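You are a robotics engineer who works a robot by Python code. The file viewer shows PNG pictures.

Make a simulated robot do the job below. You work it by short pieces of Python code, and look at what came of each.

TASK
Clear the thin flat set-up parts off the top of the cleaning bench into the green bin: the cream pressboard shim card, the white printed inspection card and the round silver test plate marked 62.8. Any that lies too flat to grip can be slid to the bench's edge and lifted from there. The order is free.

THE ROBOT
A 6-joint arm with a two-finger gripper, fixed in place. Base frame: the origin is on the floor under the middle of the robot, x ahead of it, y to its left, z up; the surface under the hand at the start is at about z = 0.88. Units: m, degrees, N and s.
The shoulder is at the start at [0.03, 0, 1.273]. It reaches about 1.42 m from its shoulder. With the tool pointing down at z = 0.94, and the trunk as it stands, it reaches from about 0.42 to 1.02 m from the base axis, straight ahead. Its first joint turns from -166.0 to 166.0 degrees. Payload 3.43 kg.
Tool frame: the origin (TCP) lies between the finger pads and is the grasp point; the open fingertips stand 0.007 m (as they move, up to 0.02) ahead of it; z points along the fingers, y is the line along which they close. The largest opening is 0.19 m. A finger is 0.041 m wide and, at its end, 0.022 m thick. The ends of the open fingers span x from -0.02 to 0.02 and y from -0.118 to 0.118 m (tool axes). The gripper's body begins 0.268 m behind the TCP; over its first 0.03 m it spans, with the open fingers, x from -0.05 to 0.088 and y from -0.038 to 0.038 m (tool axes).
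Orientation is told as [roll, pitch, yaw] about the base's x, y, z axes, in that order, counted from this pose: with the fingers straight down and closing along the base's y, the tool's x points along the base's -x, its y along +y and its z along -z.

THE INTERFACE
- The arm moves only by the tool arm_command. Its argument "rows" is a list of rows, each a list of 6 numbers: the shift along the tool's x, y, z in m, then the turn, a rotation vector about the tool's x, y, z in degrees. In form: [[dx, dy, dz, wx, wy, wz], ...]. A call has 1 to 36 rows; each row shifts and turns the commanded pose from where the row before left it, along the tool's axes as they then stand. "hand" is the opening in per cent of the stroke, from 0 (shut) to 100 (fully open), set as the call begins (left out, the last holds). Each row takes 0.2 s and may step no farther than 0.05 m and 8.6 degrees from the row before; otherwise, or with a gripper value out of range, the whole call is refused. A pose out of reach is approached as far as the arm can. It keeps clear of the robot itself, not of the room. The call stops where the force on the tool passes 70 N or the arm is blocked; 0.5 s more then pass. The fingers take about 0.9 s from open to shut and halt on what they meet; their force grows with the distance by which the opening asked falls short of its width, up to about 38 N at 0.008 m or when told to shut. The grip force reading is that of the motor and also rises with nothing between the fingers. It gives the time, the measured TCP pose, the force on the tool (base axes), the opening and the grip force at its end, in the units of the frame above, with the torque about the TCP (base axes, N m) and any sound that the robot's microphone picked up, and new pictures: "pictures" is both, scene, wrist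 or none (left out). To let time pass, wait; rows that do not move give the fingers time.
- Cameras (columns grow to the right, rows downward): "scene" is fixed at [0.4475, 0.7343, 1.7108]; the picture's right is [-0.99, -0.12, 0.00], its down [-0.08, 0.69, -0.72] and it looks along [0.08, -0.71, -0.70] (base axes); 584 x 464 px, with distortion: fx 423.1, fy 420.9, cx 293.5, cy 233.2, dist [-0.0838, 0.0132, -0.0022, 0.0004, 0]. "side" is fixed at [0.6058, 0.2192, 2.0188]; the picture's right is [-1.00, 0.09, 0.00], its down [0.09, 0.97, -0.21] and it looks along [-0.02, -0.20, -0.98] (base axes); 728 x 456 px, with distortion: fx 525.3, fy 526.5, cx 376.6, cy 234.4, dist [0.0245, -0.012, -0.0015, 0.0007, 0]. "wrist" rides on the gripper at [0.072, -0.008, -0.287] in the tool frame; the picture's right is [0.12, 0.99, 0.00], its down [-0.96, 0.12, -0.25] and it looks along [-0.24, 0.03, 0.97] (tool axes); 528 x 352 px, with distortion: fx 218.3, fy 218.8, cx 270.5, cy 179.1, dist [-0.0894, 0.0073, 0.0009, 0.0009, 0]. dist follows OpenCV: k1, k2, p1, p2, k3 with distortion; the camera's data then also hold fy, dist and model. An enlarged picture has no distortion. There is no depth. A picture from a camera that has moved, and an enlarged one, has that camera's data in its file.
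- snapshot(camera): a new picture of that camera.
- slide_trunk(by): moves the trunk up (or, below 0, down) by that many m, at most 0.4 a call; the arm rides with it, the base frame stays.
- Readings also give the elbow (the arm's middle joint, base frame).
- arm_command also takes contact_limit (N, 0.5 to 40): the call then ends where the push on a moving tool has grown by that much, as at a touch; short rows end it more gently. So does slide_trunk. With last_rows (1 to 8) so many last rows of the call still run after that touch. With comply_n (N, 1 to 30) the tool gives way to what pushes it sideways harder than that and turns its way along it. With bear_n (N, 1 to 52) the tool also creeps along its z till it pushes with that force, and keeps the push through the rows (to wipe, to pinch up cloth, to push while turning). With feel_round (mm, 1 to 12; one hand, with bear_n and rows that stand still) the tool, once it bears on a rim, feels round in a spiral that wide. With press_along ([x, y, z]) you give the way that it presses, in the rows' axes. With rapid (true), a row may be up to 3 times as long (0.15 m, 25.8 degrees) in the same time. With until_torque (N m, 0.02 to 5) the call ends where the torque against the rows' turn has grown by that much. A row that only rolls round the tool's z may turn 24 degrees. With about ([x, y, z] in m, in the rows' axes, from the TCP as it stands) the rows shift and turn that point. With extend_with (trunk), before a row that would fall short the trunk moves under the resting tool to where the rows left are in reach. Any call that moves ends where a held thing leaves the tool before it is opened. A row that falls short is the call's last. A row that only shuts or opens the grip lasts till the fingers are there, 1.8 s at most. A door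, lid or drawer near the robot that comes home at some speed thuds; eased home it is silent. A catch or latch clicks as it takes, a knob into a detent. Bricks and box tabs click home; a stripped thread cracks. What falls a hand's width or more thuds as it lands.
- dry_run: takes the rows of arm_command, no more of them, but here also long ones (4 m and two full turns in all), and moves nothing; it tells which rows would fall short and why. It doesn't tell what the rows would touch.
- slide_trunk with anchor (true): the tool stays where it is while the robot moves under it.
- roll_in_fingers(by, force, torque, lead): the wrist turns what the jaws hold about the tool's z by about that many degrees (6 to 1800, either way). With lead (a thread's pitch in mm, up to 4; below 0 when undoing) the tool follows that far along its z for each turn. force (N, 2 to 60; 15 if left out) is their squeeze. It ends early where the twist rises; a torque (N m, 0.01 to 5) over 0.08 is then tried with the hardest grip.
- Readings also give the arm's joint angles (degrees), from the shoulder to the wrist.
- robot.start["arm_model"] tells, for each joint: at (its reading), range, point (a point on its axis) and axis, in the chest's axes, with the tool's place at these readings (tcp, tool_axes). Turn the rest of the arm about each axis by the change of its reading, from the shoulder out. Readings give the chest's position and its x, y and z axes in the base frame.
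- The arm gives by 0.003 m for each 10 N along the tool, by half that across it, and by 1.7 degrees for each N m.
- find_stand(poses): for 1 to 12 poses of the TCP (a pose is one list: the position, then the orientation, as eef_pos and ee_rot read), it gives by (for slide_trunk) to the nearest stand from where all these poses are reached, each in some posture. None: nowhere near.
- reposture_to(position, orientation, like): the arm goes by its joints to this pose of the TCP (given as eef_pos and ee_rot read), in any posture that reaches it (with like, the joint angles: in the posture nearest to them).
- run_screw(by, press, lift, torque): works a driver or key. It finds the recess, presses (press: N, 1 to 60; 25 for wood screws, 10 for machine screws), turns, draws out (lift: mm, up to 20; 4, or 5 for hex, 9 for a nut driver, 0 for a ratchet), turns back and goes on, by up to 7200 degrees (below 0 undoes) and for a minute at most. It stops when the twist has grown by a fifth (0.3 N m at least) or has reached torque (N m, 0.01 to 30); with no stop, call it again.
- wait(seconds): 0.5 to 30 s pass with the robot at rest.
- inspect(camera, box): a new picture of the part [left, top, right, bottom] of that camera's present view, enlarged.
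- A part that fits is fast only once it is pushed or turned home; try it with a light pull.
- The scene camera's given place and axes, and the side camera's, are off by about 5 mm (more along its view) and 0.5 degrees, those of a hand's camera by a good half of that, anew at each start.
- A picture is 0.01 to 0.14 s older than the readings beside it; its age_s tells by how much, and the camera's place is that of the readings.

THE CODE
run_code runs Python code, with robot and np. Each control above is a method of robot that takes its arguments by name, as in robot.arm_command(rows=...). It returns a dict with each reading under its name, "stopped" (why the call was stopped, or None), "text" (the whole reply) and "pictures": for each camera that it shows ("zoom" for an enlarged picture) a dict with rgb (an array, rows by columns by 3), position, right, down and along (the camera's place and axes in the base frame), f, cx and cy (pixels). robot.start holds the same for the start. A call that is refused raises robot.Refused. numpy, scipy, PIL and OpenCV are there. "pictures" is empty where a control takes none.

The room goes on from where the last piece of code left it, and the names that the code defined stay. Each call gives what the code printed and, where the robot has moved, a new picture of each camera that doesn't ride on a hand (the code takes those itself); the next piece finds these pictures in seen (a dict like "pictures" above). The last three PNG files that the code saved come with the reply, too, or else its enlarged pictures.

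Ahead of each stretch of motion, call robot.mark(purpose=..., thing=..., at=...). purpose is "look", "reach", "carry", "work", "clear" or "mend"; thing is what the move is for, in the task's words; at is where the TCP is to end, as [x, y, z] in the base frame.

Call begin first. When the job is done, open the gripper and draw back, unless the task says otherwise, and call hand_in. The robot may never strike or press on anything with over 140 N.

Request:
begin()

```text
The code runs in /workdir/runs/start0.
clock: 0.0
eef_pos: [0.7146, -0.0996, 1.2121]
ee_rot: [0.1, 0.0, 0.1]
wrist_force: [0.6, -0.5, 0.3]
torque: [0.0, -0.04, 0.0]
finger_gap: 0.19
grasp_force: 0.0
joint angles: [8.3, 25.0, 0.0, 90.0, 0.0, 65.0, -8.3]
elbow: [0.3082, -0.0407, 1.7703]
trunk travel left (down, up): [-0.25, 0.19]
chest position: [0.0018, 0.0002, 1.2716]
chest axes: [[1.0, -0.0002, -0.0008], [0.0002, 1.0, 0.0], [0.0008, 0.0, 1.0]]
at 0 s; pictures: scene, side
```

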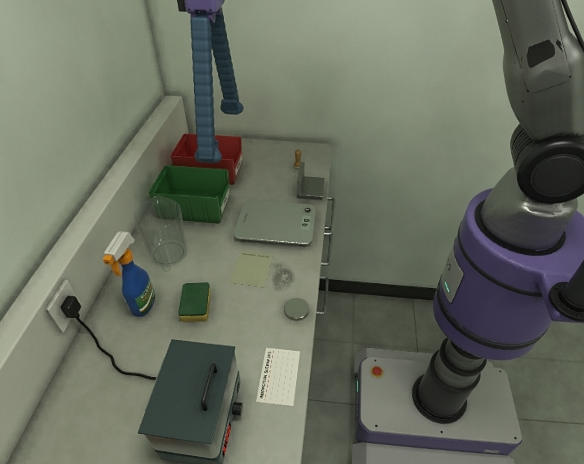

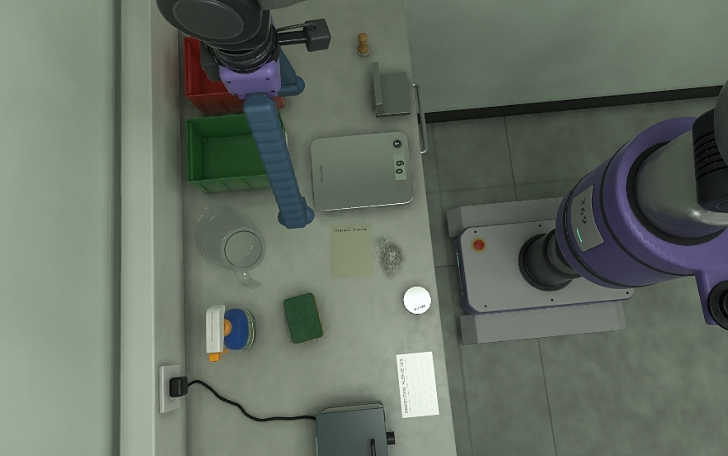

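```python
print(robot.start.keys())
for k,v in robot.start.items():
    if k!='pictures': print(k, v)
for k,v in robot.start['pictures'].items():
    print(k,{a:b for a,b in v.items() if a!='rgb'})
z1=robot.inspect(camera='side',box=[310,205,450,325])
z2=robot.inspect(camera='side',box=[370,330,480,430])
z3=robot.inspect(camera='scene',box=[215,235,335,335])
```

```text
dict_keys(['stopped', 'text', 'clock', 'eef_pos', 'ee_rot', 'wrist_force', 'torque', 'finger_gap', 'grasp_force', 'joint angles', 'elbow', 'trunk travel left (down, up)', 'chest position', 'chest axes', 'pictures', 'arm_model'])
stopped None
text clock: 0.0
eef_pos: [0.7146, -0.0996, 1.2121]
ee_rot: [0.1, 0.0, 0.1]
wrist_force: [0.6, -0.5, 0.3]
torque: [0.0, -0.04, 0.0]
finger_gap: 0.19
grasp_force: 0.0
joint angles: [8.3, 25.0, 0.0, 90.0, 0.0, 65.0, -8.3]
elbow: [0.3082, -0.0407, 1.7703]
trunk travel left (down, up): [-0.25, 0.19]
chest position: [0.0018, 0.0002, 1.2716]
chest axes: [[1.0, -0.0002, -0.0008], [0.0002, 1.0, 0.0], [0.0008, 0.0, 1.0]]
clock 0.0
eef_pos [0.7146, -0.0996, 1.2121]
ee_rot [0.1, 0.0, 0.1]
wrist_force [0.6, -0.5, 0.3]
torque [0.0, -0.04, 0.0]
finger_gap 0.19
grasp_force 0.0
joint angles [8.3, 25.0, 0.0, 90.0, 0.0, 65.0, -8.3]
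elbow [0.3082, -0.0407, 1.7703]
trunk travel left (down, up) [-0.25, 0.19]
chest position [0.0018, 0.0002, 1.2716]
chest axes [[1.0, -0.0002, -0.0008], [0.0002, 1.0, 0.0], [0.0008, 0.0, 1.0]]
arm_model {'at': [8.28, 25.0, 0.0, 89.97, 0.0, 65.03, -8.27], 'range': [[-164.0, 164.0], [-84.0, 118.0], [0.0, 0.0], [2.0, 147.0], [-164.0, 164.0], [-115.0, 115.0], [-172.0, 172.0]], 'point': [[0.0291, 0.0, -0.1765], [0.029, 0.0, 0.0015], [0.1003, -0.0104, 0.1566], [0.3073, -0.0406, 0.4993], [0.4495, -0.0612, 0.4821], [0.712, -0.0994, 0.3589], [0.712, -0.0994, 0.2889]], 'axis': [[0.0008, 0.0, -1.0], [0.1439, 0.9896, 0.0001], [0.0, 0.0, 0.0], [0.1439, 0.9896, 0.0001], [0.8974, -0.1305, -0.4215], [0.1439, 0.9896, 0.0], [0.0008, -0.0001, -1.0]], 'slides': [False, False, False, False, False, False, False], 'tcp': [0.7123, -0.0994, -0.0561], 'tool_axes': [[-1.0, 0.0, -0.0008], [0.0, 1.0, -0.0001], [0.0008, -0.0001, -1.0]]}
scene {'position': array([0.4475, 0.7343, 1.7108]), 'right': array([-0.9932, -0.1163,  0.    ]), 'down': array([-0.0809,  0.6905, -0.7188]), 'along': array([ 0.0836, -0.7139, -0.6952]), 'f': 423.1, 'cx': 293.5, 'cy': 233.2, 'fy': 420.9, 'dist': array([-0.0838,  0.0132, -0.0022,  0.0004,  0.    ]), 'model': 'radial', 'age_s': 0.082}
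wrist {'position': array([ 0.6419, -0.1083,  1.5008]), 'right': array([-1.189e-01,  9.929e-01, -3.000e-04]), 'down': array([0.9624, 0.1153, 0.2457]), 'along': array([ 0.2441,  0.0289, -0.9693]), 'f': 218.3, 'cx': 270.5, 'cy': 179.1, 'fy': 218.8, 'dist': array([-0.0894,  0.0073,  0.0009,  0.0009,  0.    ]), 'model': 'radial', 'age_s': 0.045}
side {'position': array([0.6058, 0.2192, 2.0188]), 'right': array([-0.9956,  0.0942,  0.    ]), 'down': array([ 0.0922,  0.9743, -0.2057]), 'along': array([-0.0194, -0.2048, -0.9786]), 'f': 525.3, 'cx': 376.6, 'cy': 234.4, 'fy': 526.5, 'dist': array([ 0.0245, -0.012 , -0.0015,  0.0007,  0.    ]), 'model': 'radial', 'age_s': 0.086}
at 0 s; pictures: 002_zoom.png, 003_zoom.png, 004_zoom.png
```

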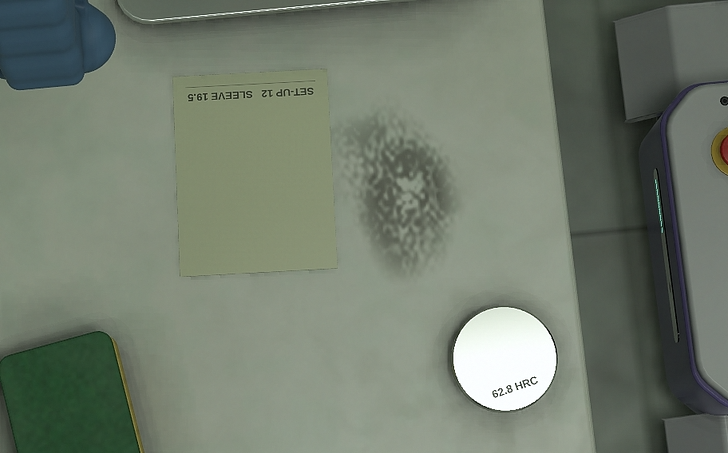

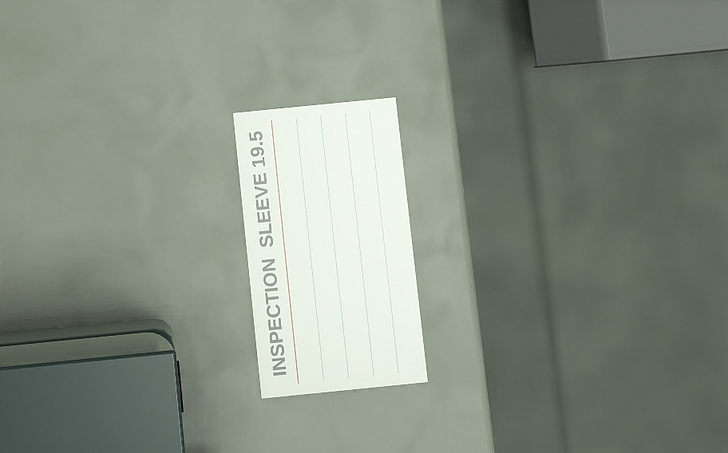

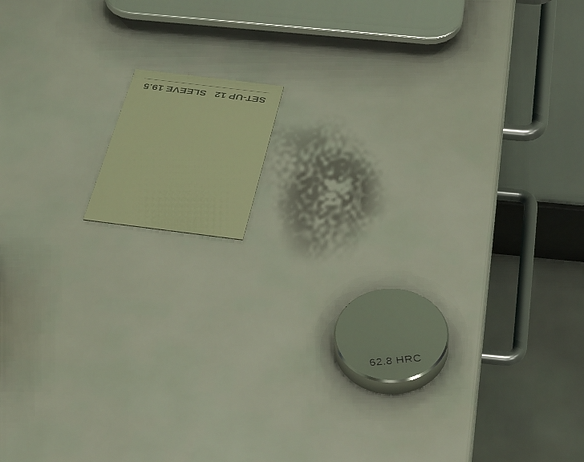

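```python
from PIL import Image
import cv2
def cam(p): return {a:b for a,b in p.items() if a!='rgb'}
print(cam(z1['pictures']['zoom']))
w=robot.snapshot(camera='wrist')
Image.fromarray(w['pictures']['wrist']['rgb']).resize((1056,704),Image.LANCZOS).save('w0.png')
z4=robot.inspect(camera='scene',box=[230,330,350,430])
z5=robot.inspect(camera='scene',box=[130,110,360,290])
Image.fromarray(z4['pictures']['zoom']['rgb']).save('z4.png')
Image.fromarray(z5['pictures']['zoom']['rgb']).save('z5.png')
```

```text
{'position': array([0.6058, 0.2192, 2.0188]), 'right': array([-0.9956,  0.0942,  0.    ]), 'down': array([ 0.0922,  0.9743, -0.2057]), 'along': array([-0.0194, -0.2048, -0.9786]), 'f': 1989.9, 'cx': 351.1, 'cy': 111.0, 'age_s': 0.086}
at 0 s; pictures: w0.png, z4.png, z5.png
```

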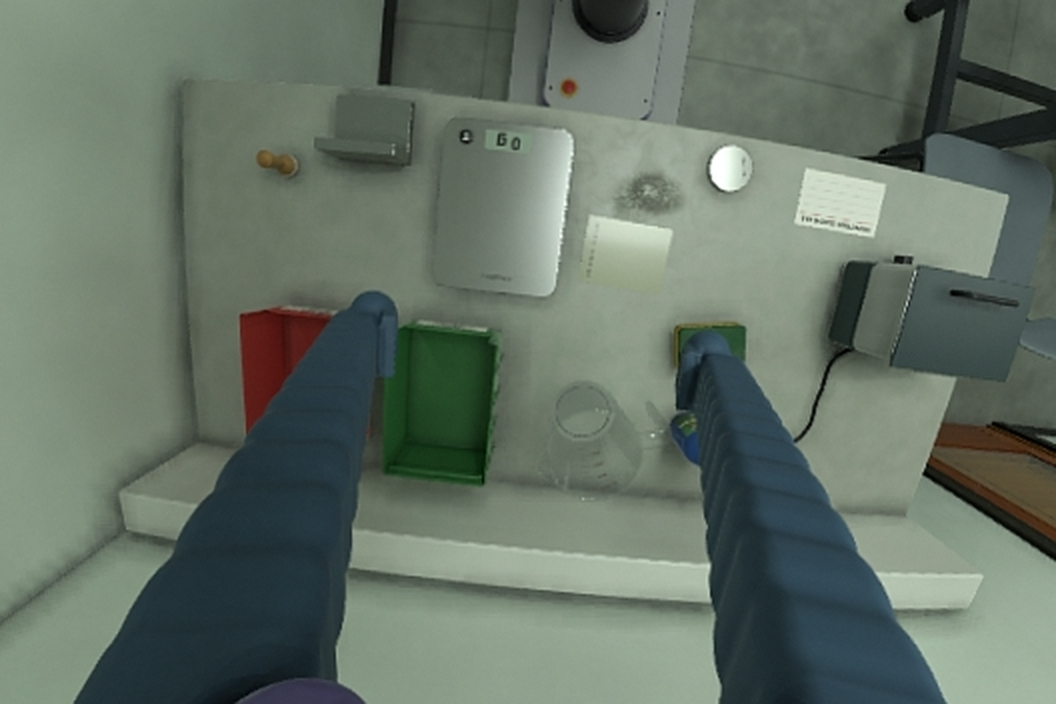

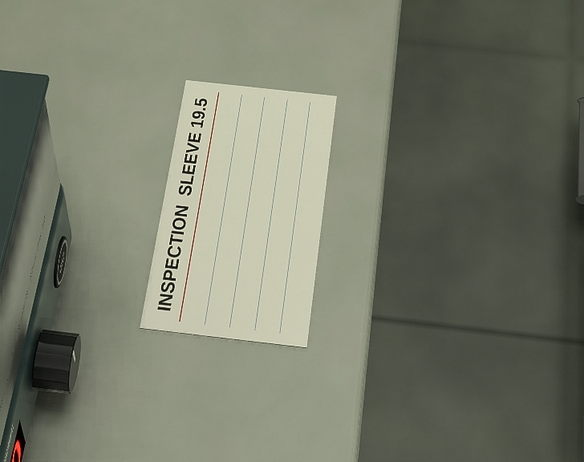

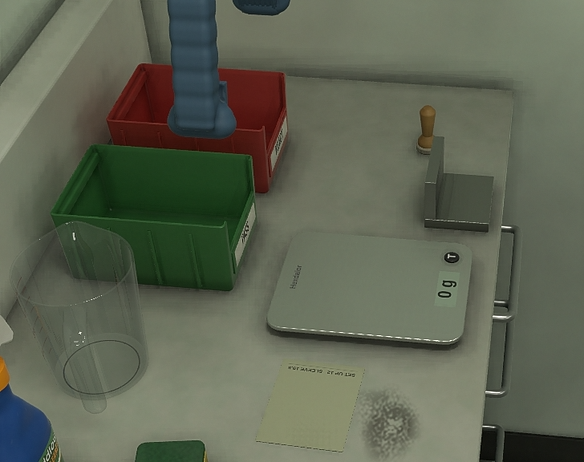

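```python
def ray(p,u,v):
    fy=p.get('fy',p['f'])
    if 'dist' in p and p['dist'] is not None:
        K=np.array([[p['f'],0,p['cx']],[0,fy,p['cy']],[0,0,1.]])
        xy=cv2.undistortPoints(np.array([[[u,v]]],float),K,np.array(p['dist'],float))[0,0]
    else: xy=[(u-p['cx'])/p['f'],(v-p['cy'])/fy]
    d=xy[0]*np.array(p['right'])+xy[1]*np.array(p['down'])+np.array(p['along'])
    return np.array(p['position'],float),d/np.linalg.norm(d)
def onz(p,u,v,z):
    o,d=ray(p,u,v); return o+d*(z-o[2])/d[2]
def tri(*obs):
    A=np.zeros((3,3));b=np.zeros(3);rs=[]
    for p,u,v in obs:
        o,d=ray(p,u,v);M=np.eye(3)-np.outer(d,d);A+=M;b+=M@o;rs.append((o,M))
    x=np.linalg.solve(A,b)
    return x,[float(np.linalg.norm(M@(x-o))) for o,M in rs]
def proj(p,X):
    d=np.array(X,float)-p['position'];c=np.array([d@p['right'],d@p['down'],d@p['along']])
    fy=p.get('fy',p['f'])
    K=np.array([[p['f'],0,p['cx']],[0,fy,p['cy']],[0,0,1.]])
    return cv2.projectPoints(c[None],np.zeros(3),np.zeros(3),K,np.array(p.get('dist',np.zeros(5)),float))[0][0,0]
np.set_printoptions(precision=4,suppress=True)
Z1,Z2,Z3,Z4,Z5=[z['pictures']['zoom'] for z in (z1,z2,z3,z4,z5)]
print('shim')
for a,b in [((173,77),(134,71)),((327,69),(284,87)),((338,268),(243,239)),((180,276),(84,219))]:
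    print(tri((Z1,*a),(Z3,*b)), onz(Z1,*a,0.88),onz(Z3,*b,0.88))
print('insp')
for a,b in [((233,113),(186,80)),((396,97),(336,96)),((428,382),(307,347)),((261,398),(140,328))]:
    print(tri((Z2,*a),(Z4,*b)), onz(Z2,*a,0.88),onz(Z4,*b,0.88))
print('plate',tri((Z1,505,359),(Z3,391.5,334)))
for uv in [(453,359),(557,359),(505,307),(505,411)]: print(onz(Z1,*uv,0.89))
print('edge')
for p,uv in [(Z1,(544,0)),(Z1,(595,452)),(Z2,(441,0)),(Z2,(494,452)),(Z3,(516,0)),(Z3,(474,461)),(Z4,(402,0)),(Z4,(360,461))]:
    print(onz(p,*uv,0.88))
z6=robot.inspect(camera='side',box=[170,90,320,210])
z7=robot.inspect(camera='scene',box=[270,285,325,330])
z8=robot.inspect(camera='scene',box=[290,180,370,330])
```

```text
shim
(array([ 0.688 , -0.0537,  0.8596]), [0.0012180666318959736, 0.001218066631896137]) [ 0.6854 -0.0493  0.88  ] [ 0.6833 -0.0345  0.88  ]
(array([ 0.5954, -0.0498,  0.8609]), [0.0006618962333864543, 0.0006618962333863321]) [ 0.5949 -0.0456  0.88  ] [ 0.5927 -0.032   0.88  ]
(array([0.6001, 0.0701, 0.8634]), [0.000767171381082134, 0.0007671713810822313]) [0.5994 0.072  0.88  ] [0.5978 0.0833 0.88  ]
(array([0.692 , 0.0659, 0.8627]), [0.0004792506579989839, 0.00047925065799898285]) [0.6903 0.0681 0.88  ] [0.6875 0.0797 0.88  ]
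insp
(array([0.5667, 0.2436, 0.8642]), [0.0006902568652607194, 0.0006902568652605088]) [0.5666 0.2431 0.88  ] [0.5651 0.253  0.88  ]
(array([0.4897, 0.2436, 0.8641]), [0.0009779023099336088, 0.0009779023099335334]) [0.4904 0.243  0.88  ] [0.4899 0.2531 0.88  ]
(array([0.4897, 0.3721, 0.8646]), [0.0006850926537224655, 0.0006850926537223951]) [0.4906 0.3699 0.88  ] [0.4896 0.3789 0.88  ]
(array([0.5669, 0.372 , 0.8639]), [0.0007150666219685728, 0.0007150666219687236]) [0.5668 0.3697 0.88  ] [0.5653 0.3791 0.88  ]
plate (array([0.5097, 0.1327, 0.8747]), [0.000679863768073914, 0.0006798637680738974])
[0.5396 0.1309 0.89  ]
[0.4811 0.1364 0.89  ]
[0.5071 0.1044 0.89  ]
[0.5136 0.1626 0.89  ]
edge
[ 0.4633 -0.0752  0.88  ]
[0.4647 0.1897 0.88  ]
[0.4643 0.2009 0.88  ]
[0.4645 0.4027 0.88  ]
[ 0.4614 -0.1214  0.88  ]
[0.4609 0.208  0.88  ]
[0.4618 0.1942 0.88  ]
[0.4613 0.425  0.88  ]
at 0 s; pictures: 008_zoom.png, 009_zoom.png, 010_zoom.png
```

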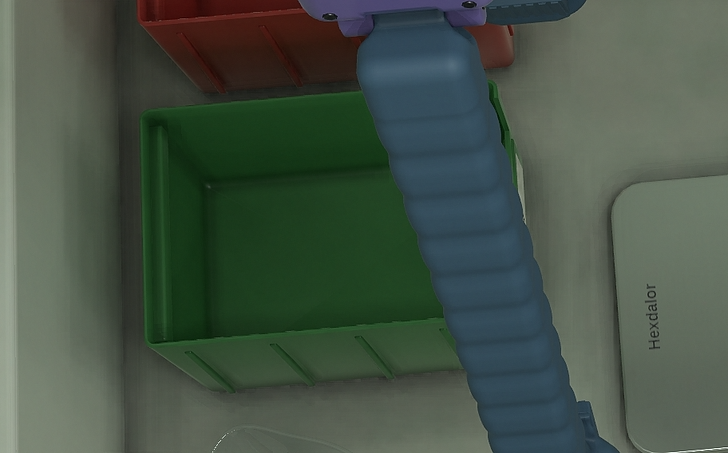

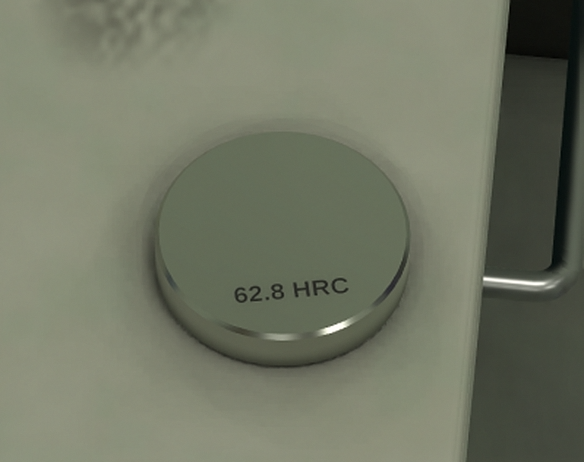

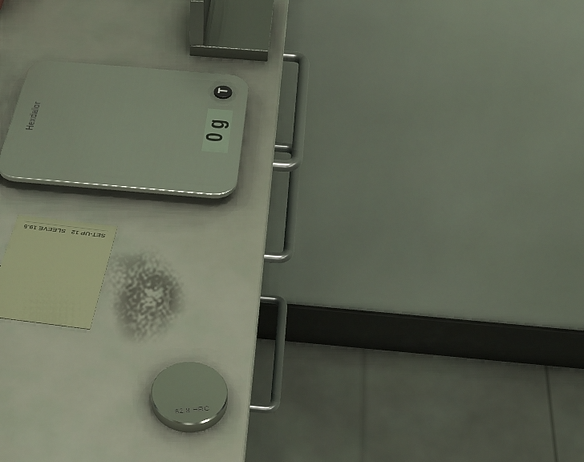

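```python
a=robot.inspect(camera='scene',box=[175,85,275,175]); Za=a['pictures']['zoom']
b=robot.inspect(camera='wrist',box=[280,60,460,180]); Zb=b['pictures']['zoom']
c=robot.inspect(camera='wrist',box=[140,130,320,260]); Zc=c['pictures']['zoom']
for n,Z in zip('abc',(Za,Zb,Zc)):
    im=Image.fromarray(Z['rgb']); print(im.size); im.resize((im.width*2,im.height*2),Image.LANCZOS).save(f'z{n}.png')
```

```text
(584, 462)
(528, 354)
(528, 354)
at 0 s; pictures: za.png, zb.png, zc.png
```

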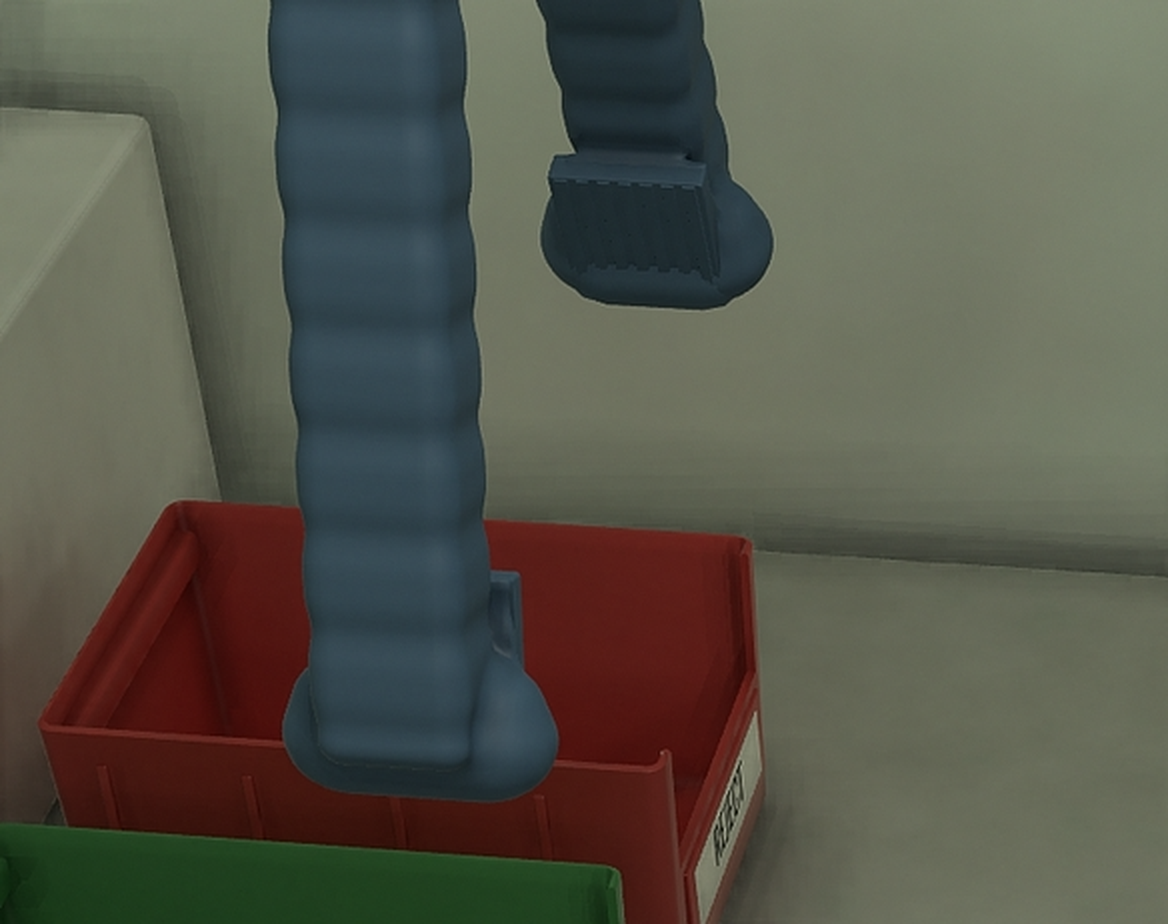

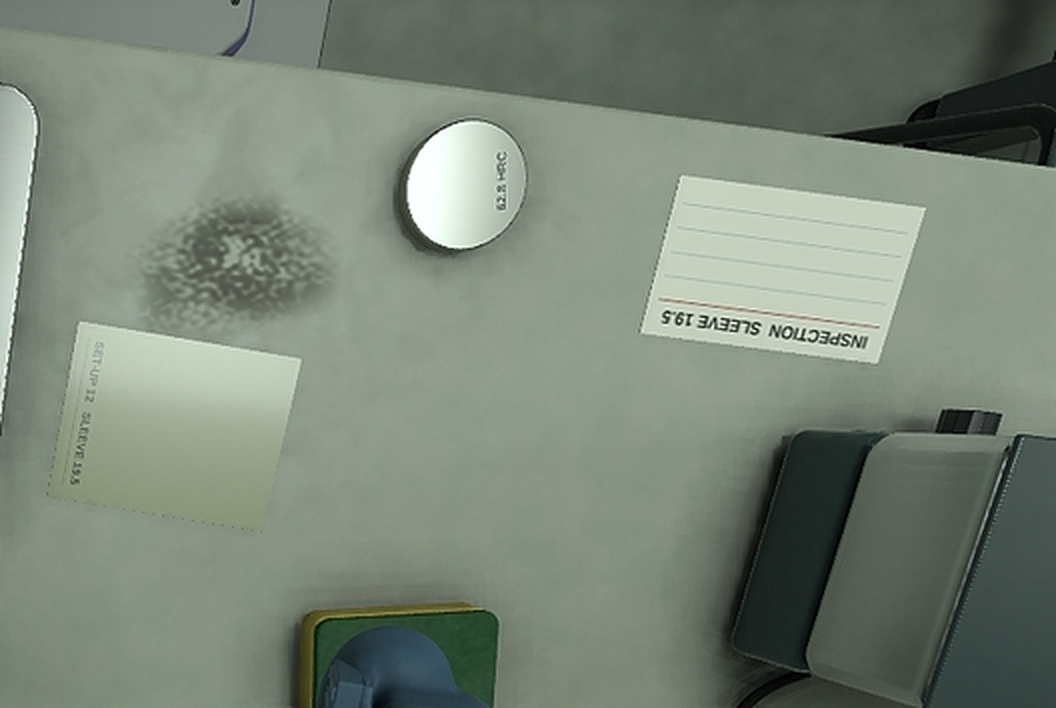

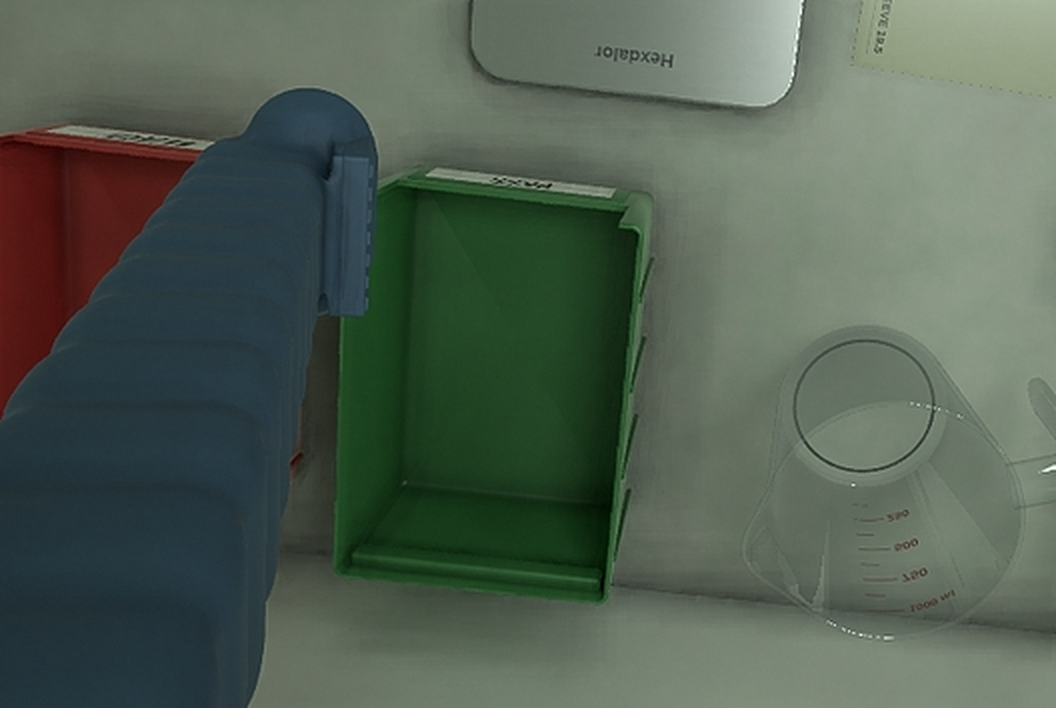

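```python
def h(u,v): return (u/2-0.25,v/2-0.25)
Z6=z6['pictures']['zoom'];Z7=z7['pictures']['zoom'];Z8=z8['pictures']['zoom']
feats={
 's_far_r':[(Z1,173,77),(Z3,134,71),(Zb,*h(46,495))],
 's_near_r':[(Z1,327,69),(Z3,284,87),(Zb,*h(79,321))],
 's_near_l':[(Z1,338,268),(Z3,243,239),(Zb,*h(302,359))],
 's_far_l':[(Z1,180,276),(Z3,84,219),(Zb,*h(263,532))],
 'i_far_r':[(Z2,233,113),(Z4,186,80),(Zb,*h(640,332))],
 'i_near_r':[(Z2,396,97),(Z4,336,96),(Zb,*h(680,176))],
 'i_near_l':[(Z2,428,382),(Z4,307,347),(Zb,*h(926,208))],
 'i_far_l':[(Z2,261,398),(Z4,140,328),(Zb,*h(878,363))],
 'plate':[(Z1,505,359),(Z3,391.5,334),(Zb,*h(466,184))],
 'bin_far_r':[(Z6,142,112),(Z5,92,145),(Zc,*h(335,574))],
 'bin_far_l':[(Z6,146,343),(Z5,52,215),(Zc,*h(608,602))],
}
for k,o in feats.items():
    print(k,*tri(*o),'| side+wrist',tri(o[0],o[2])[0],'scene+wrist',tri(o[1],o[2])[0])
print('bin near l top',tri((Z5,238,224),(Zc,*h(622,228))))
print('bin near r top',tri((Z5,252,155),(Z6,494,82)))
print('bin near l bottom',tri((Z5,233,290),(Zc,*h(652,195))))
print('bin floor far r',tri((Z6,208,186),(Zc,*h(405,484))))
S=robot.start['pictures']['side'];C=robot.start['pictures']['scene'];W=robot.start['pictures']['wrist']
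for nm,uv in [('sponge',[(283,299),(313,292),(323,336),(293,344)]),('stain',[(374,238),(402,255),(392,278),(385,234)]),('scale',[(311,140),(406,132),(413,202),(315,211)])]:
    print(nm,[onz(S,*q,0.87) for q in uv])
```

```text
s_far_r [ 0.6851 -0.0513  0.8634] [0.0022841403877070054, 0.0032733207111823467, 0.00444584157389379] | side+wrist [ 0.6831 -0.0514  0.871 ] scene+wrist [ 0.6843 -0.0501  0.8637]
s_near_r [ 0.5929 -0.0469  0.866 ] [0.0026548086986226856, 0.002829615084414741, 0.004328413132599347] | side+wrist [ 0.5922 -0.0469  0.8771] scene+wrist [ 0.5919 -0.0456  0.8663]
s_near_l [0.5977 0.0727 0.869 ] [0.00266431490898729, 0.0027559813060651513, 0.0039788698782427506] | side+wrist [0.5969 0.0713 0.8778] scene+wrist [0.5968 0.0741 0.8692]
s_far_l [0.6894 0.0689 0.8684] [0.002918623800110123, 0.0020772959783871823, 0.0034857437602478143] | side+wrist [0.688  0.0677 0.877 ] scene+wrist [0.6884 0.0705 0.8687]
i_far_r [0.5641 0.2456 0.8711] [0.003151248246205432, 0.003100728115975806, 0.004666595136996861] | side+wrist [0.5635 0.2426 0.8789] scene+wrist [0.5629 0.2472 0.8714]
i_near_r [0.4878 0.2455 0.8713] [0.0028481290640233097, 0.003414551827775603, 0.004479966233594768] | side+wrist [0.4878 0.2424 0.8796] scene+wrist [0.4868 0.2471 0.8715]
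i_near_l [0.4878 0.3733 0.8726] [0.0031390017842013794, 0.0031028173393904956, 0.004365168781368633] | side+wrist [0.4879 0.3693 0.8803] scene+wrist [0.4867 0.375  0.873 ]
i_far_l [0.5643 0.3734 0.8722] [0.0034579824650670873, 0.0030700081861034924, 0.004497688753635249] | side+wrist [0.5638 0.3692 0.8799] scene+wrist [0.5631 0.3753 0.8726]
plate [0.5073 0.1349 0.881 ] [0.0029785954634511938, 0.0034324736495010433, 0.0051435451636331715] | side+wrist [0.5072 0.1327 0.8899] scene+wrist [0.506  0.1362 0.8812]
bin_far_r [ 0.9695 -0.292   0.9584] [0.00022723660242688682, 0.0006659793626127556, 0.0008533580779628602] | side+wrist [ 0.9683 -0.2907  0.9618] scene+wrist [ 0.9697 -0.292   0.9583]
bin_far_l [ 0.9667 -0.1496  0.9632] [0.0030247006826348466, 0.0018308608341390045, 0.0022550215530784783] | side+wrist [ 0.9637 -0.148   0.9715] scene+wrist [ 0.9651 -0.1473  0.9641]
bin near l top (array([ 0.7596, -0.1592,  0.9614]), [0.006178884686298251, 0.006178884686298274])
bin near r top (array([ 0.7681, -0.2905,  0.9607]), [0.00029379578945205024, 0.0002937957894518376])
bin near l bottom (array([ 0.7679, -0.152 ,  0.8654]), [0.0010552501716321713, 0.001055250171632246])
bin floor far r (array([ 0.9611, -0.2833,  0.8667]), [0.00048594069598179495, 0.00048594069598176313])
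sponge [array([0.7995, 0.1024, 0.87  ]), array([0.7334, 0.0934, 0.87  ]), array([0.7186, 0.1894, 0.87  ]), array([0.7837, 0.2001, 0.87  ])]
stain [array([ 0.5896, -0.0136,  0.87  ]), array([0.5314, 0.0304, 0.87  ]), array([0.5586, 0.0792, 0.87  ]), array([ 0.5642, -0.0204,  0.87  ])]
scale [array([ 0.7135, -0.2576,  0.87  ]), array([ 0.4921, -0.2565,  0.87  ]), array([ 0.494 , -0.0879,  0.87  ]), array([ 0.7163, -0.0878,  0.87  ])]
at 0 s; pictures: none, as the robot has not moved
```

```python
from scipy.optimize import least_squares
from scipy.spatial.transform import Rotation as Rot
def which(p):
    pos=np.array(p['position'])
    if np.linalg.norm(pos-S['position'])<0.02: return 'side'
    if np.linalg.norm(pos-C['position'])<0.02: return 'scene'
    return 'wrist'
def axes(p): return np.array([p['right'],p['down'],p['along']],float).T
def corr(p,x):
    q=dict(p);A=axes(p);q['position']=np.array(p['position'])+A@x[:3]
    B=A@Rot.from_rotvec(x[3:6]).as_matrix();q['right'],q['down'],q['along']=B.T;return q
names=['side','scene','wrist']
def BA(feats,flat,sizes=[],z0=0.88,zs=0.01):
    keys=list(feats);P0=np.array([tri(*feats[k])[0] for k in keys])
    def res(x):
        cs=dict(zip(names,x[:18].reshape(3,6)));zt=x[18];P=dict(zip(keys,x[19:].reshape(-1,3)));r=[]
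        for n in names:
            s=0.55 if n=='wrist' else 1
            r+=list(cs[n][:3]/(np.array([.003,.003,.006])*s))+list(cs[n][3:]/(np.radians(.35)*s))
        for k in keys:
            for p,u,v in feats[k]:
                r+=list((proj(corr(p,cs[which(p)]),P[k])-[u,v])/(1.0 if k in flat or k=='plate' else 3))
            if k in flat: r.append((P[k][2]-zt)/0.0003)
        for a,b,L in sizes: r.append((np.linalg.norm(P[a]-P[b])-L)/0.0004)
        r.append((zt-z0)/zs)
        return np.array(r)
    s=least_squares(res,np.r_[np.zeros(18),0.875,P0.ravel()],x_scale=0.001)
    cov=np.linalg.inv(s.jac.T@s.jac)
    return dict(zip(names,s.x[:18].reshape(3,6))),s.x[18],dict(zip(keys,s.x[19:].reshape(-1,3))),s.cost,np.sqrt(np.diag(cov))
flat=[k for k in feats if k[:2] in('s_','i_')]
CS,zt,P,cost,sd=BA(feats,flat)
print(CS,zt,cost,sd[18:22])
for k in P: print(k,P[k])
def cc(p): return corr(p,CS[which(p)])
for p,uv in [(Z1,(544,0)),(Z1,(595,452)),(Z2,(441,0)),(Z2,(494,452)),(Z3,(516,0)),(Z3,(474,461)),(Z4,(402,0)),(Z4,(360,461)),(Zb,h(320,68)),(Zb,h(820,135))]:
    print(which(p),onz(cc(p),*uv,zt))
print('handle',tri((cc(S),424,152),(cc(Z8),296,166)),tri((cc(S),417,84),(cc(Z8),303,56)))
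```

```text
{'side': array([ 0.0004, -0.0006, -0.001 ,  0.0007,  0.0028,  0.0004]), 'scene': array([ 0.0015, -0.001 , -0.0009,  0.0074,  0.0023, -0.0006]), 'wrist': array([ 0.0003,  0.0005,  0.0018, -0.0013, -0.0001,  0.0012])} 0.8781223617268973 6.459242315727741 [0.0049 0.0025 0.0023 0.0049]
s_far_r [ 0.6821 -0.0506  0.878 ]
s_near_r [ 0.5911 -0.0471  0.8781]
s_near_l [0.596  0.0707 0.8782]
s_far_l [0.6867 0.0668 0.8782]
i_far_r [0.563  0.2423 0.8781]
i_near_r [0.487  0.2424 0.8781]
i_near_l [0.487  0.3697 0.8781]
i_far_l [0.5633 0.3695 0.8781]
plate [0.5066 0.1326 0.8893]
bin_far_r [ 0.9595 -0.2848  0.9765]
bin_far_l [ 0.9594 -0.1481  0.9771]
side [ 0.4591 -0.0768  0.8781]
side [0.4608 0.1889 0.8781]
side [0.4604 0.2002 0.8781]
side [0.4608 0.4025 0.8781]
scene [ 0.4581 -0.1382  0.8781]
scene [0.4579 0.1967 0.8781]
scene [0.4588 0.1828 0.8781]
scene [0.4586 0.4162 0.8781]
wrist [0.4604 0.0533 0.8781]
wrist [0.4608 0.3065 0.8781]
handle (array([ 0.4385, -0.2348,  0.7913]), [0.0028364539996600198, 0.0028364539996599695]) (array([ 0.4379, -0.4157,  0.7925]), [0.0009372743860025801, 0.0009372743860027277])
at 0 s; pictures: none, as the robot has not moved
```

```python
R0=np.diag([-1.,1,-1])
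def RM(rpy): return Rot.from_euler('xyz',rpy,degrees=True).as_matrix()@R0
def RPY(R): return Rot.from_matrix(R@R0.T).as_euler('xyz',degrees=True)
AM=robot.start['arm_model'];chest=np.array(robot.start['chest position'])
def FK(q,ch=None,links=False):
    ch=chest if ch is None else ch
    T=np.eye(4);pts=[]
    for i in range(7):
        ax=np.array(AM['axis'][i]);p=np.array(AM['point'][i]);pts.append(T[:3,:3]@p+T[:3,3]+ch)
        if np.linalg.norm(ax)<.5: continue
        R=Rot.from_rotvec(ax/np.linalg.norm(ax)*np.radians(q[i]-AM['at'][i])).as_matrix()
        M=np.eye(4);M[:3,:3]=R;M[:3,3]=p-R@p;T=T@M
    p=T[:3,:3]@np.array(AM['tcp'])+T[:3,3]+ch;R=T[:3,:3]@np.array(AM['tool_axes']).T
    return (p,R,pts) if links else (p,R)
IDX=[0,1,3,4,5,6]
def IK(p,R,q0):
    def f(x):
        q=np.zeros(7);q[IDX]=x;pp,RR=FK(q)
        return np.r_[pp-p,0.3*Rot.from_matrix(RR@R.T).as_rotvec()]
    s=least_squares(f,np.array(q0)[IDX]);q=np.zeros(7);q[IDX]=s.x;return q,np.linalg.norm(s.fun)
def Rpinch(a,up=1):
    z=np.array([np.cos(np.radians(a)),np.sin(np.radians(a)),0]);y=np.array([0,0,1.*up]);return np.array([np.cross(y,z),y,z]).T
def track(poses,q):
    out=[]
    for p,R in poses:
        q,e=IK(p,R,q);out.append(q)
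        if e>1e-3: print('IK miss',p,e)
    return np.array(out)
def lin(p0,Ra,p1,Rb,n):
    rv=Rot.from_matrix(Rb@Ra.T).as_rotvec()
    return [(np.array(p0)+(np.array(p1)-p0)*t,Rot.from_rotvec(rv*t).as_matrix()@Ra) for t in np.linspace(0,1,n+1)[1:]]
q0=np.array(robot.start['joint angles'])
qs,_=IK(np.array([0.486,0.306,0.898]),R0,q0);print('slide end',qs)
for y in (0.306,0.17):
  for a in (0,-15,-30):
    for up in (1,-1):
        Q=track(lin(np.array([0.486,0.306,0.95]),R0,np.array([0.40,y,0.88]),Rpinch(a,up),12),qs)
        print(y,a,up,Q[-1].round(0),'wrist',FK(Q[-1],links=True)[2][5],'elbow',FK(Q[-1],links=True)[2][3])
print('bin',IK(np.array([0.86,-0.216,0.96]),R0,q0))
for uv in [(465,70),(510,90),(470,20),(478,5),(525,50),(440,78)]:
    print(uv,[onz(cc(W),*uv,z) for z in (0.0,0.45,0.8)])
print('bench end',onz(cc(W),503,97,zt),onz(cc(W),453,257,zt))
print('bin floor far r',tri((cc(Z6),208,186),(cc(Zc),*h(405,484))))
print('bin near r top',tri((cc(Z5),252,155),(cc(Z6),494,82)))
print('bin near l bottom',onz(cc(Z5),233,290,zt),'far l bottom',onz(cc(Z6),200,392,zt))
print('bin floor near r',onz(cc(Zc),*h(418,190),zt+.003))
print('bin front lip',tri((cc(Z5),256,197),(cc(Zc),*h(418,180))))
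```

```text
slide end [-33.8848  36.0682   0.     125.817    0.0944  18.1537  33.8093]
0.306 0 1 [-99.  90.   0. 133.  96. -84. 133.] wrist [-0.015   0.3061  0.88  ] elbow [-0.0542  0.5636  1.2251]
0.306 0 -1 [-99.  90.   0. 133. -84.  84. 133.] wrist [-0.015   0.3059  0.88  ] elbow [-0.0539  0.5636  1.225 ]
0.306 -15 1 [-94.  85.   0. 123. 107. -81. 116.] wrist [-0.0008  0.4135  0.88  ] elbow [-0.0133  0.5702  1.2828]
0.306 -15 -1 [-94.  85.   0. 123. -73.  81. 116.] wrist [-0.0009  0.4134  0.88  ] elbow [-0.0132  0.5702  1.2827]
0.306 -30 1 [-89.  82.   0. 112. 118. -83. 102.] wrist [0.0406 0.5135 0.88  ] elbow [0.0413 0.5708 1.3086]
0.306 -30 -1 [-89.  82.   0. 112. -62.  83. 102.] wrist [0.0406 0.5135 0.88  ] elbow [0.0414 0.5708 1.3085]
0.17 0 1 [-105.  103.    0.  142.   97.  -76.  154.] wrist [-0.015   0.1701  0.88  ] elbow [-0.1123  0.5272  1.1035]
0.17 0 -1 [-105.  103.    0.  142.  -83.   76.  154.] wrist [-0.015   0.1699  0.88  ] elbow [-0.1119  0.5273  1.1033]
0.17 -15 1 [-97.  93.   0. 135. 105. -74. 136.] wrist [-0.0008  0.2775  0.88  ] elbow [-0.0342  0.5639  1.2022]
0.17 -15 -1 [-97.  93.   0. 135. -75.  74. 136.] wrist [-0.0009  0.2773  0.88  ] elbow [-0.034   0.5639  1.2021]
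0.17 -30 1 [-89.  86.   0. 126. 115. -75. 119.] wrist [0.0406 0.3775 0.88  ] elbow [0.0452 0.5718 1.2663]
0.17 -30 -1 [-89.  86.   0. 127. -65.  75. 119.] wrist [0.0406 0.3775 0.88  ] elbow [0.0453 0.5718 1.2662]
bin (array([ 14.6179,  52.4556,   0.    ,  72.6456,  -0.0073,  54.9441,
       -14.6027]), np.float64(2.9256368468376754e-09))
(465, 70) [array([0.091 , 1.1791, 0.    ]), array([0.2566, 0.7928, 0.45  ]), array([0.3855, 0.4923, 0.8   ])]
(510, 90) [array([0.1447, 1.5995, 0.    ]), array([0.2942, 1.087 , 0.45  ]), array([0.4105, 0.6884, 0.8   ])]
(470, 20) [array([-0.2405,  1.1452, -0.    ]), array([0.0246, 0.769 , 0.45  ]), array([0.2308, 0.4765, 0.8   ])]
(478, 5) [array([-0.3544,  1.1891,  0.    ]), array([-0.055 ,  0.7998,  0.45  ]), array([0.1778, 0.497 , 0.8   ])]
(525, 50) [array([-0.1597,  1.6583,  0.    ]), array([0.0812, 1.1281, 0.45  ]), array([0.2686, 0.7158, 0.8   ])]
(440, 78) [array([0.1804, 0.9994, 0.    ]), array([0.3192, 0.667 , 0.45  ]), array([0.4271, 0.4085, 0.8   ])]
bench end [0.4617 0.5792 0.8781] [1.0045 0.5825 0.8781]
bin floor far r (array([ 0.9521, -0.2771,  0.8851]), [0.00015277024265648918, 0.00015277024265642768])
bin near r top (array([ 0.761 , -0.2831,  0.9793]), [0.0010564184498240042, 0.0010564184498240814])
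bin near l bottom [ 0.7636 -0.1538  0.8781] far l bottom [ 0.9624 -0.1502  0.8781]
bin floor near r [ 0.7775 -0.2787  0.8811]
bin front lip (array([ 0.7589, -0.2656,  0.9305]), [0.0026566741564953565, 0.0026566741564954003])
at 0 s; pictures: none, as the robot has not moved
```

```python
d=robot.inspect(camera='wrist',box=[380,0,528,130]); Zd=d['pictures']['zoom']
im=Image.fromarray(Zd['rgb']); im.resize((im.width*2,im.height*2),Image.LANCZOS).save('zd.png')
for X in [(0,0.41,0.82),(0.04,0.57,0.82),(0.2,0.45,0.82)]:
    print(X,proj(cc(W),X),proj(cc(S),X),proj(cc(C),X))
```

```text
(0, 0.41, 0.82) [467.0833 -62.257 ] [661.4933 408.608 ] [529.9774 458.5694]
(0.04, 0.57, 0.82) [508.5417 -34.4764] [658.7836 490.0309] [528.7912 547.3302]
(0.2, 0.45, 0.82) [469.553   5.387] [573.1619 437.0411] [433.638  471.2494]
at 0 s; pictures: zd.png
```

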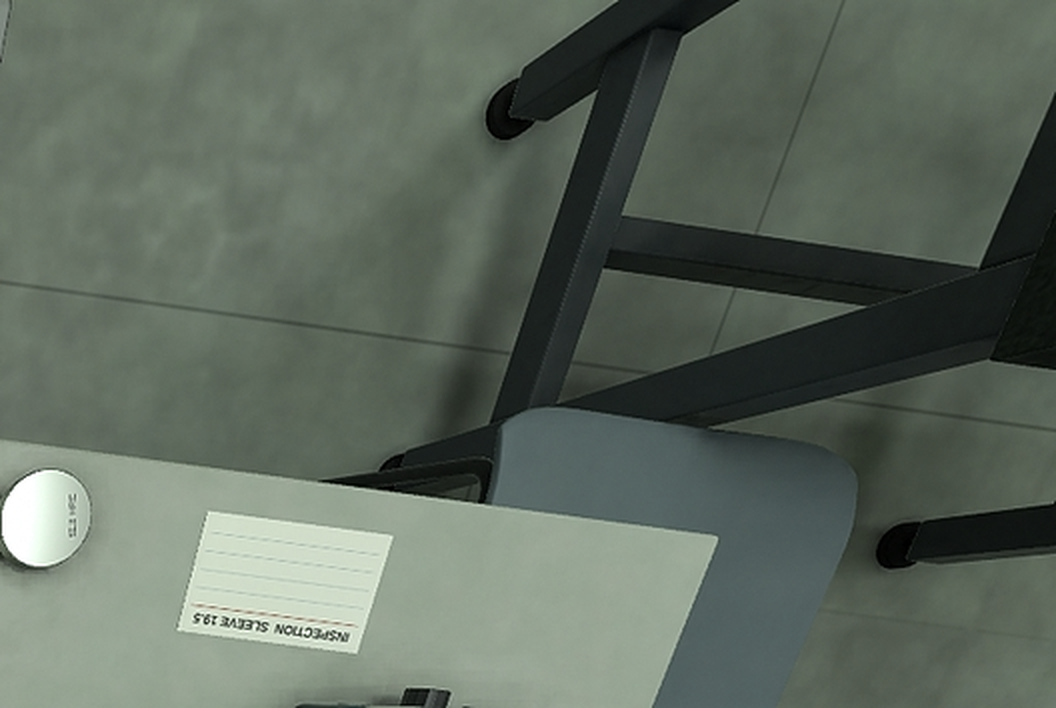

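```python
st={'p':np.array(robot.start['eef_pos']),'R':RM(robot.start['ee_rot']),'q':q0.copy()}
def upd(r):
    st['p']=np.array(r['eef_pos']);st['R']=RM(r['ee_rot']);st['q']=np.array(r['joint angles']);st['r']=r
    print({k:r[k] for k in ('stopped','clock','eef_pos','ee_rot','wrist_force','torque','finger_gap','grasp_force','joint angles','chest position') if k in r})
    for l in r['text'].split('\n'):
        if any(s in l.lower() for s in ('sound','heard','thud','click','short','mean')): print('  !',l)
    return r
def rows_of(poses,p=None,R=None):
    p=st['p'] if p is None else p;R=st['R'] if R is None else R;rows=[]
    for p1,R1 in poses:
        rows.append([float(x) for x in np.r_[R.T@(p1-p),np.degrees(Rot.from_matrix(R.T@R1).as_rotvec())]]);p,R=p1,R1
    return rows
def resample(dense,vmax=0.04,wmax=7.0,ease=2.0):
    # dense: list of poses, first = start. Even steps, eased at both ends
    s=[0]
    for (pa,Ra),(pb,Rb) in zip(dense[:-1],dense[1:]):
        s.append(s[-1]+max(np.linalg.norm(pb-pa)/vmax,np.degrees(Rot.from_matrix(Ra.T@Rb).magnitude())/wmax,1e-9))
    s=np.array(s);n=1
    while True:
        k=np.arange(n)+.5;v=np.minimum(1,np.minimum(k,n-k)/ease) if ease else np.ones(n)
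        if v.sum()>=s[-1]: break
        n+=1
    t=np.cumsum(v)/v.sum()*s[-1];out=[]
    for x in t:
        i=min(max(np.searchsorted(s,x)-1,0),len(s)-2);u=min(1,(x-s[i])/(s[i+1]-s[i]))
        (pa,Ra),(pb,Rb)=dense[i],dense[i+1]
        out.append((pa+(pb-pa)*u,Ra@Rot.from_rotvec(Rot.from_matrix(Ra.T@Rb).as_rotvec()*u).as_matrix()))
    return out
from math import comb
def bez(ctrl,t):
    ctrl=np.array(ctrl,float);n=len(ctrl)-1
    return sum(comb(n,i)*t**i*(1-t)**(n-i)*ctrl[i] for i in range(n+1))
def sstep(t,a=0,b=1):
    u=np.clip((t-a)/(b-a),0,1);return u*u*(3-2*u)
def curve(ctrl,R1,Ra=None,a=0,b=1,n=120):
    Ra=st['R'] if Ra is None else Ra;rv=Rot.from_matrix(R1@Ra.T).as_rotvec()
    return [(bez(ctrl,t),Rot.from_rotvec(rv*sstep(t,a,b)).as_matrix()@Ra) for t in np.linspace(0,1,n)]
def go(poses,**kw): return upd(robot.arm_command(rows=rows_of(poses),**kw))
def save(p,name,k=2):
    im=Image.fromarray(p['rgb']); im.resize((int(im.width*k),int(im.height*k)),Image.LANCZOS).save(name)
def zoom(camera,box,name=None,k=2):
    Z=robot.inspect(camera=camera,box=[int(b) for b in box])['pictures']['zoom']
    if name: save(Z,name,k)
    return Z
pl=np.array([0.5066,0.1326,0.935])
robot.mark(purpose='reach',thing='round silver test plate marked 62.8',at=[0.5066,0.1326,0.898])
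ps=resample(curve([st['p'],[0.56,0.07,1.12],pl+[0,0,0.09],pl],R0))
print(len(ps))
r=go(ps,hand=45,pictures='wrist')
save(r['pictures']['wrist'],'w.png')
u,v=proj(cc(r['pictures']['wrist']),[0.5066,0.1326,0.889])
Zw=zoom('wrist',[u-66,v-44,u+66,v+44],'zw.png')
u,v=proj(cc(C),[0.5066,0.1326,0.905])
Zs=zoom('scene',[u-48,v-38,u+48,v+38],'zs.png',1.5)
```

```text
13
{'stopped': None, 'clock': 3.9, 'eef_pos': [0.5061, 0.1321, 0.9372], 'ee_rot': [0.0, 0.0, 0.0], 'wrist_force': [-0.1, 0.3, 0.2], 'torque': [-0.02, -0.01, 0.01], 'finger_gap': 0.086, 'grasp_force': 0.1, 'joint angles': [-15.7, 29.1, 0.0, 132.8, -0.5, 18.1, 16.3], 'chest position': [0.0018, 0.0003, 1.2716]}
at 4 s; pictures: scene, side, w.png, zw.png, zs.png
```

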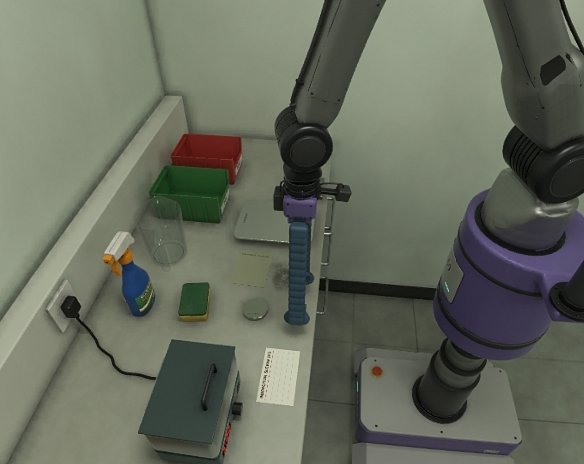

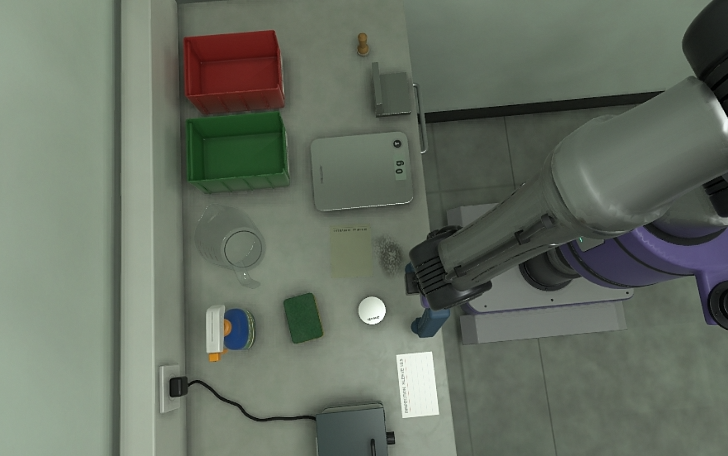

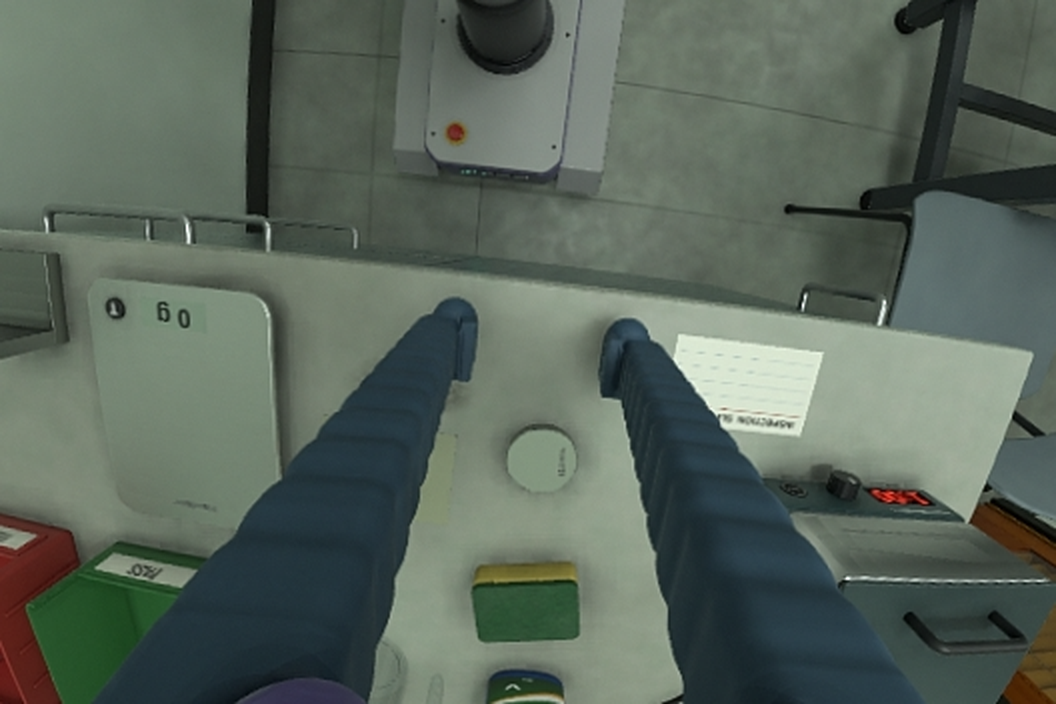

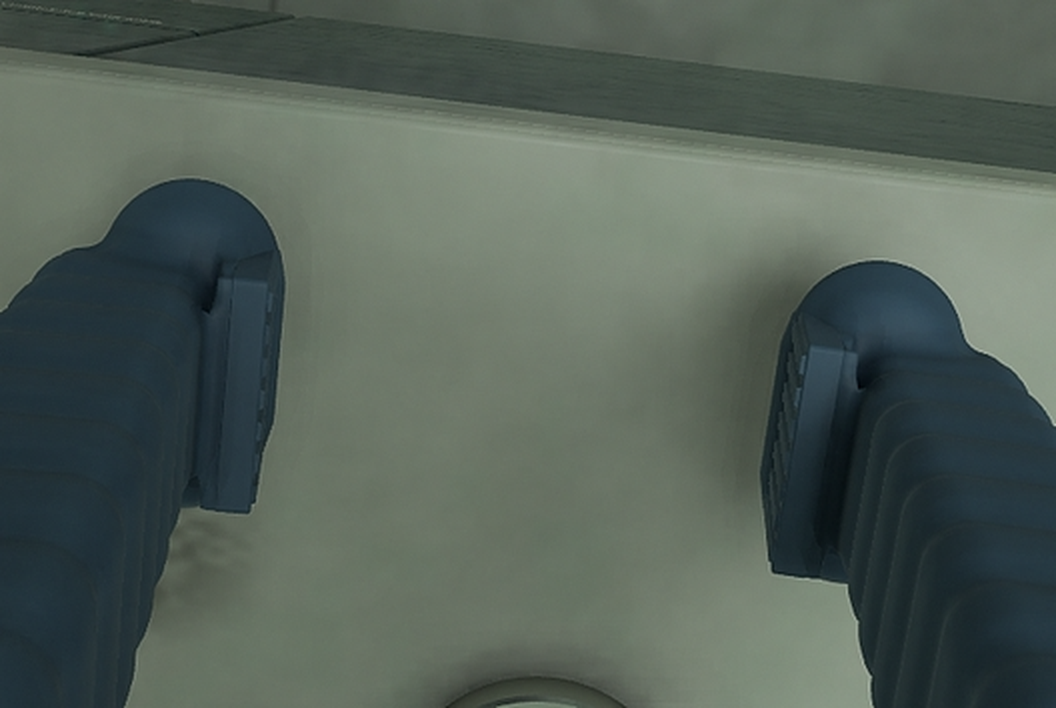

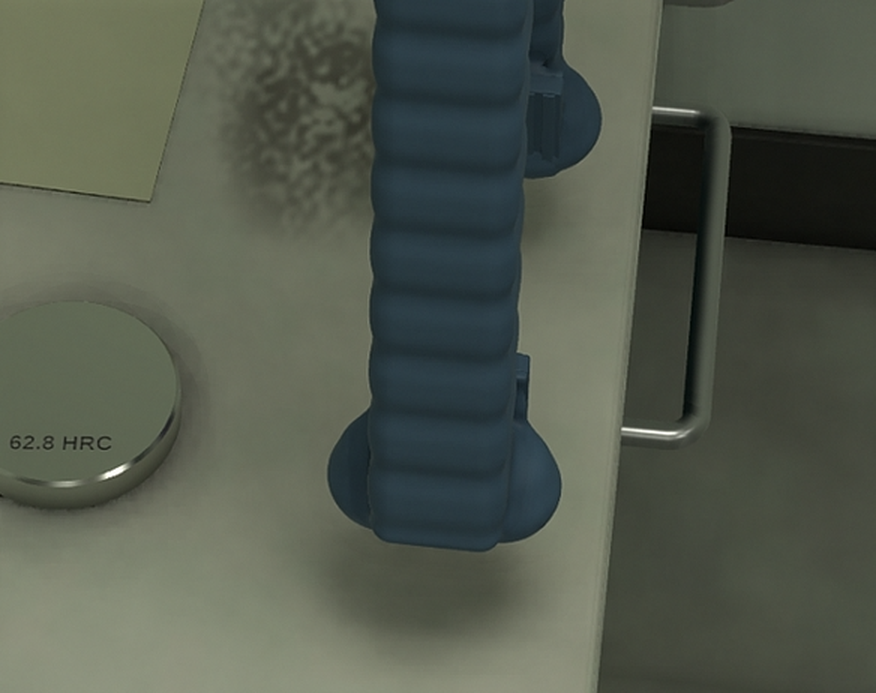

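```python
Wp=r['pictures']['wrist']
g=onz(cc(seen['side']),372,310,0.889);print(g)
u,v=proj(cc(Wp),g);Zw=zoom('wrist',[u-45,v-30,u+45,v+30],'zw.png',1.5)
u,v=proj(cc(C),g);Zs=zoom('scene',[u-48,v-38,u+48,v+38],'zs.png',1)
u,v=proj(cc(S),g);Zt=zoom('side',[u-60,v-38,u+60,v+38],'zt.png',1)
for Z in (Zw,Zs,Zt): print(Z['rgb'].shape,proj(cc(Z),g))
```

```text
[0.6052 0.1447 0.889 ]
(354, 528, 3) [268.4636 177.4492]
(462, 584, 3) [299.3306 234.752 ]
(453, 728, 3) [363.9262 232.6162]
at 4 s; pictures: zw.png, zs.png, zt.png
```

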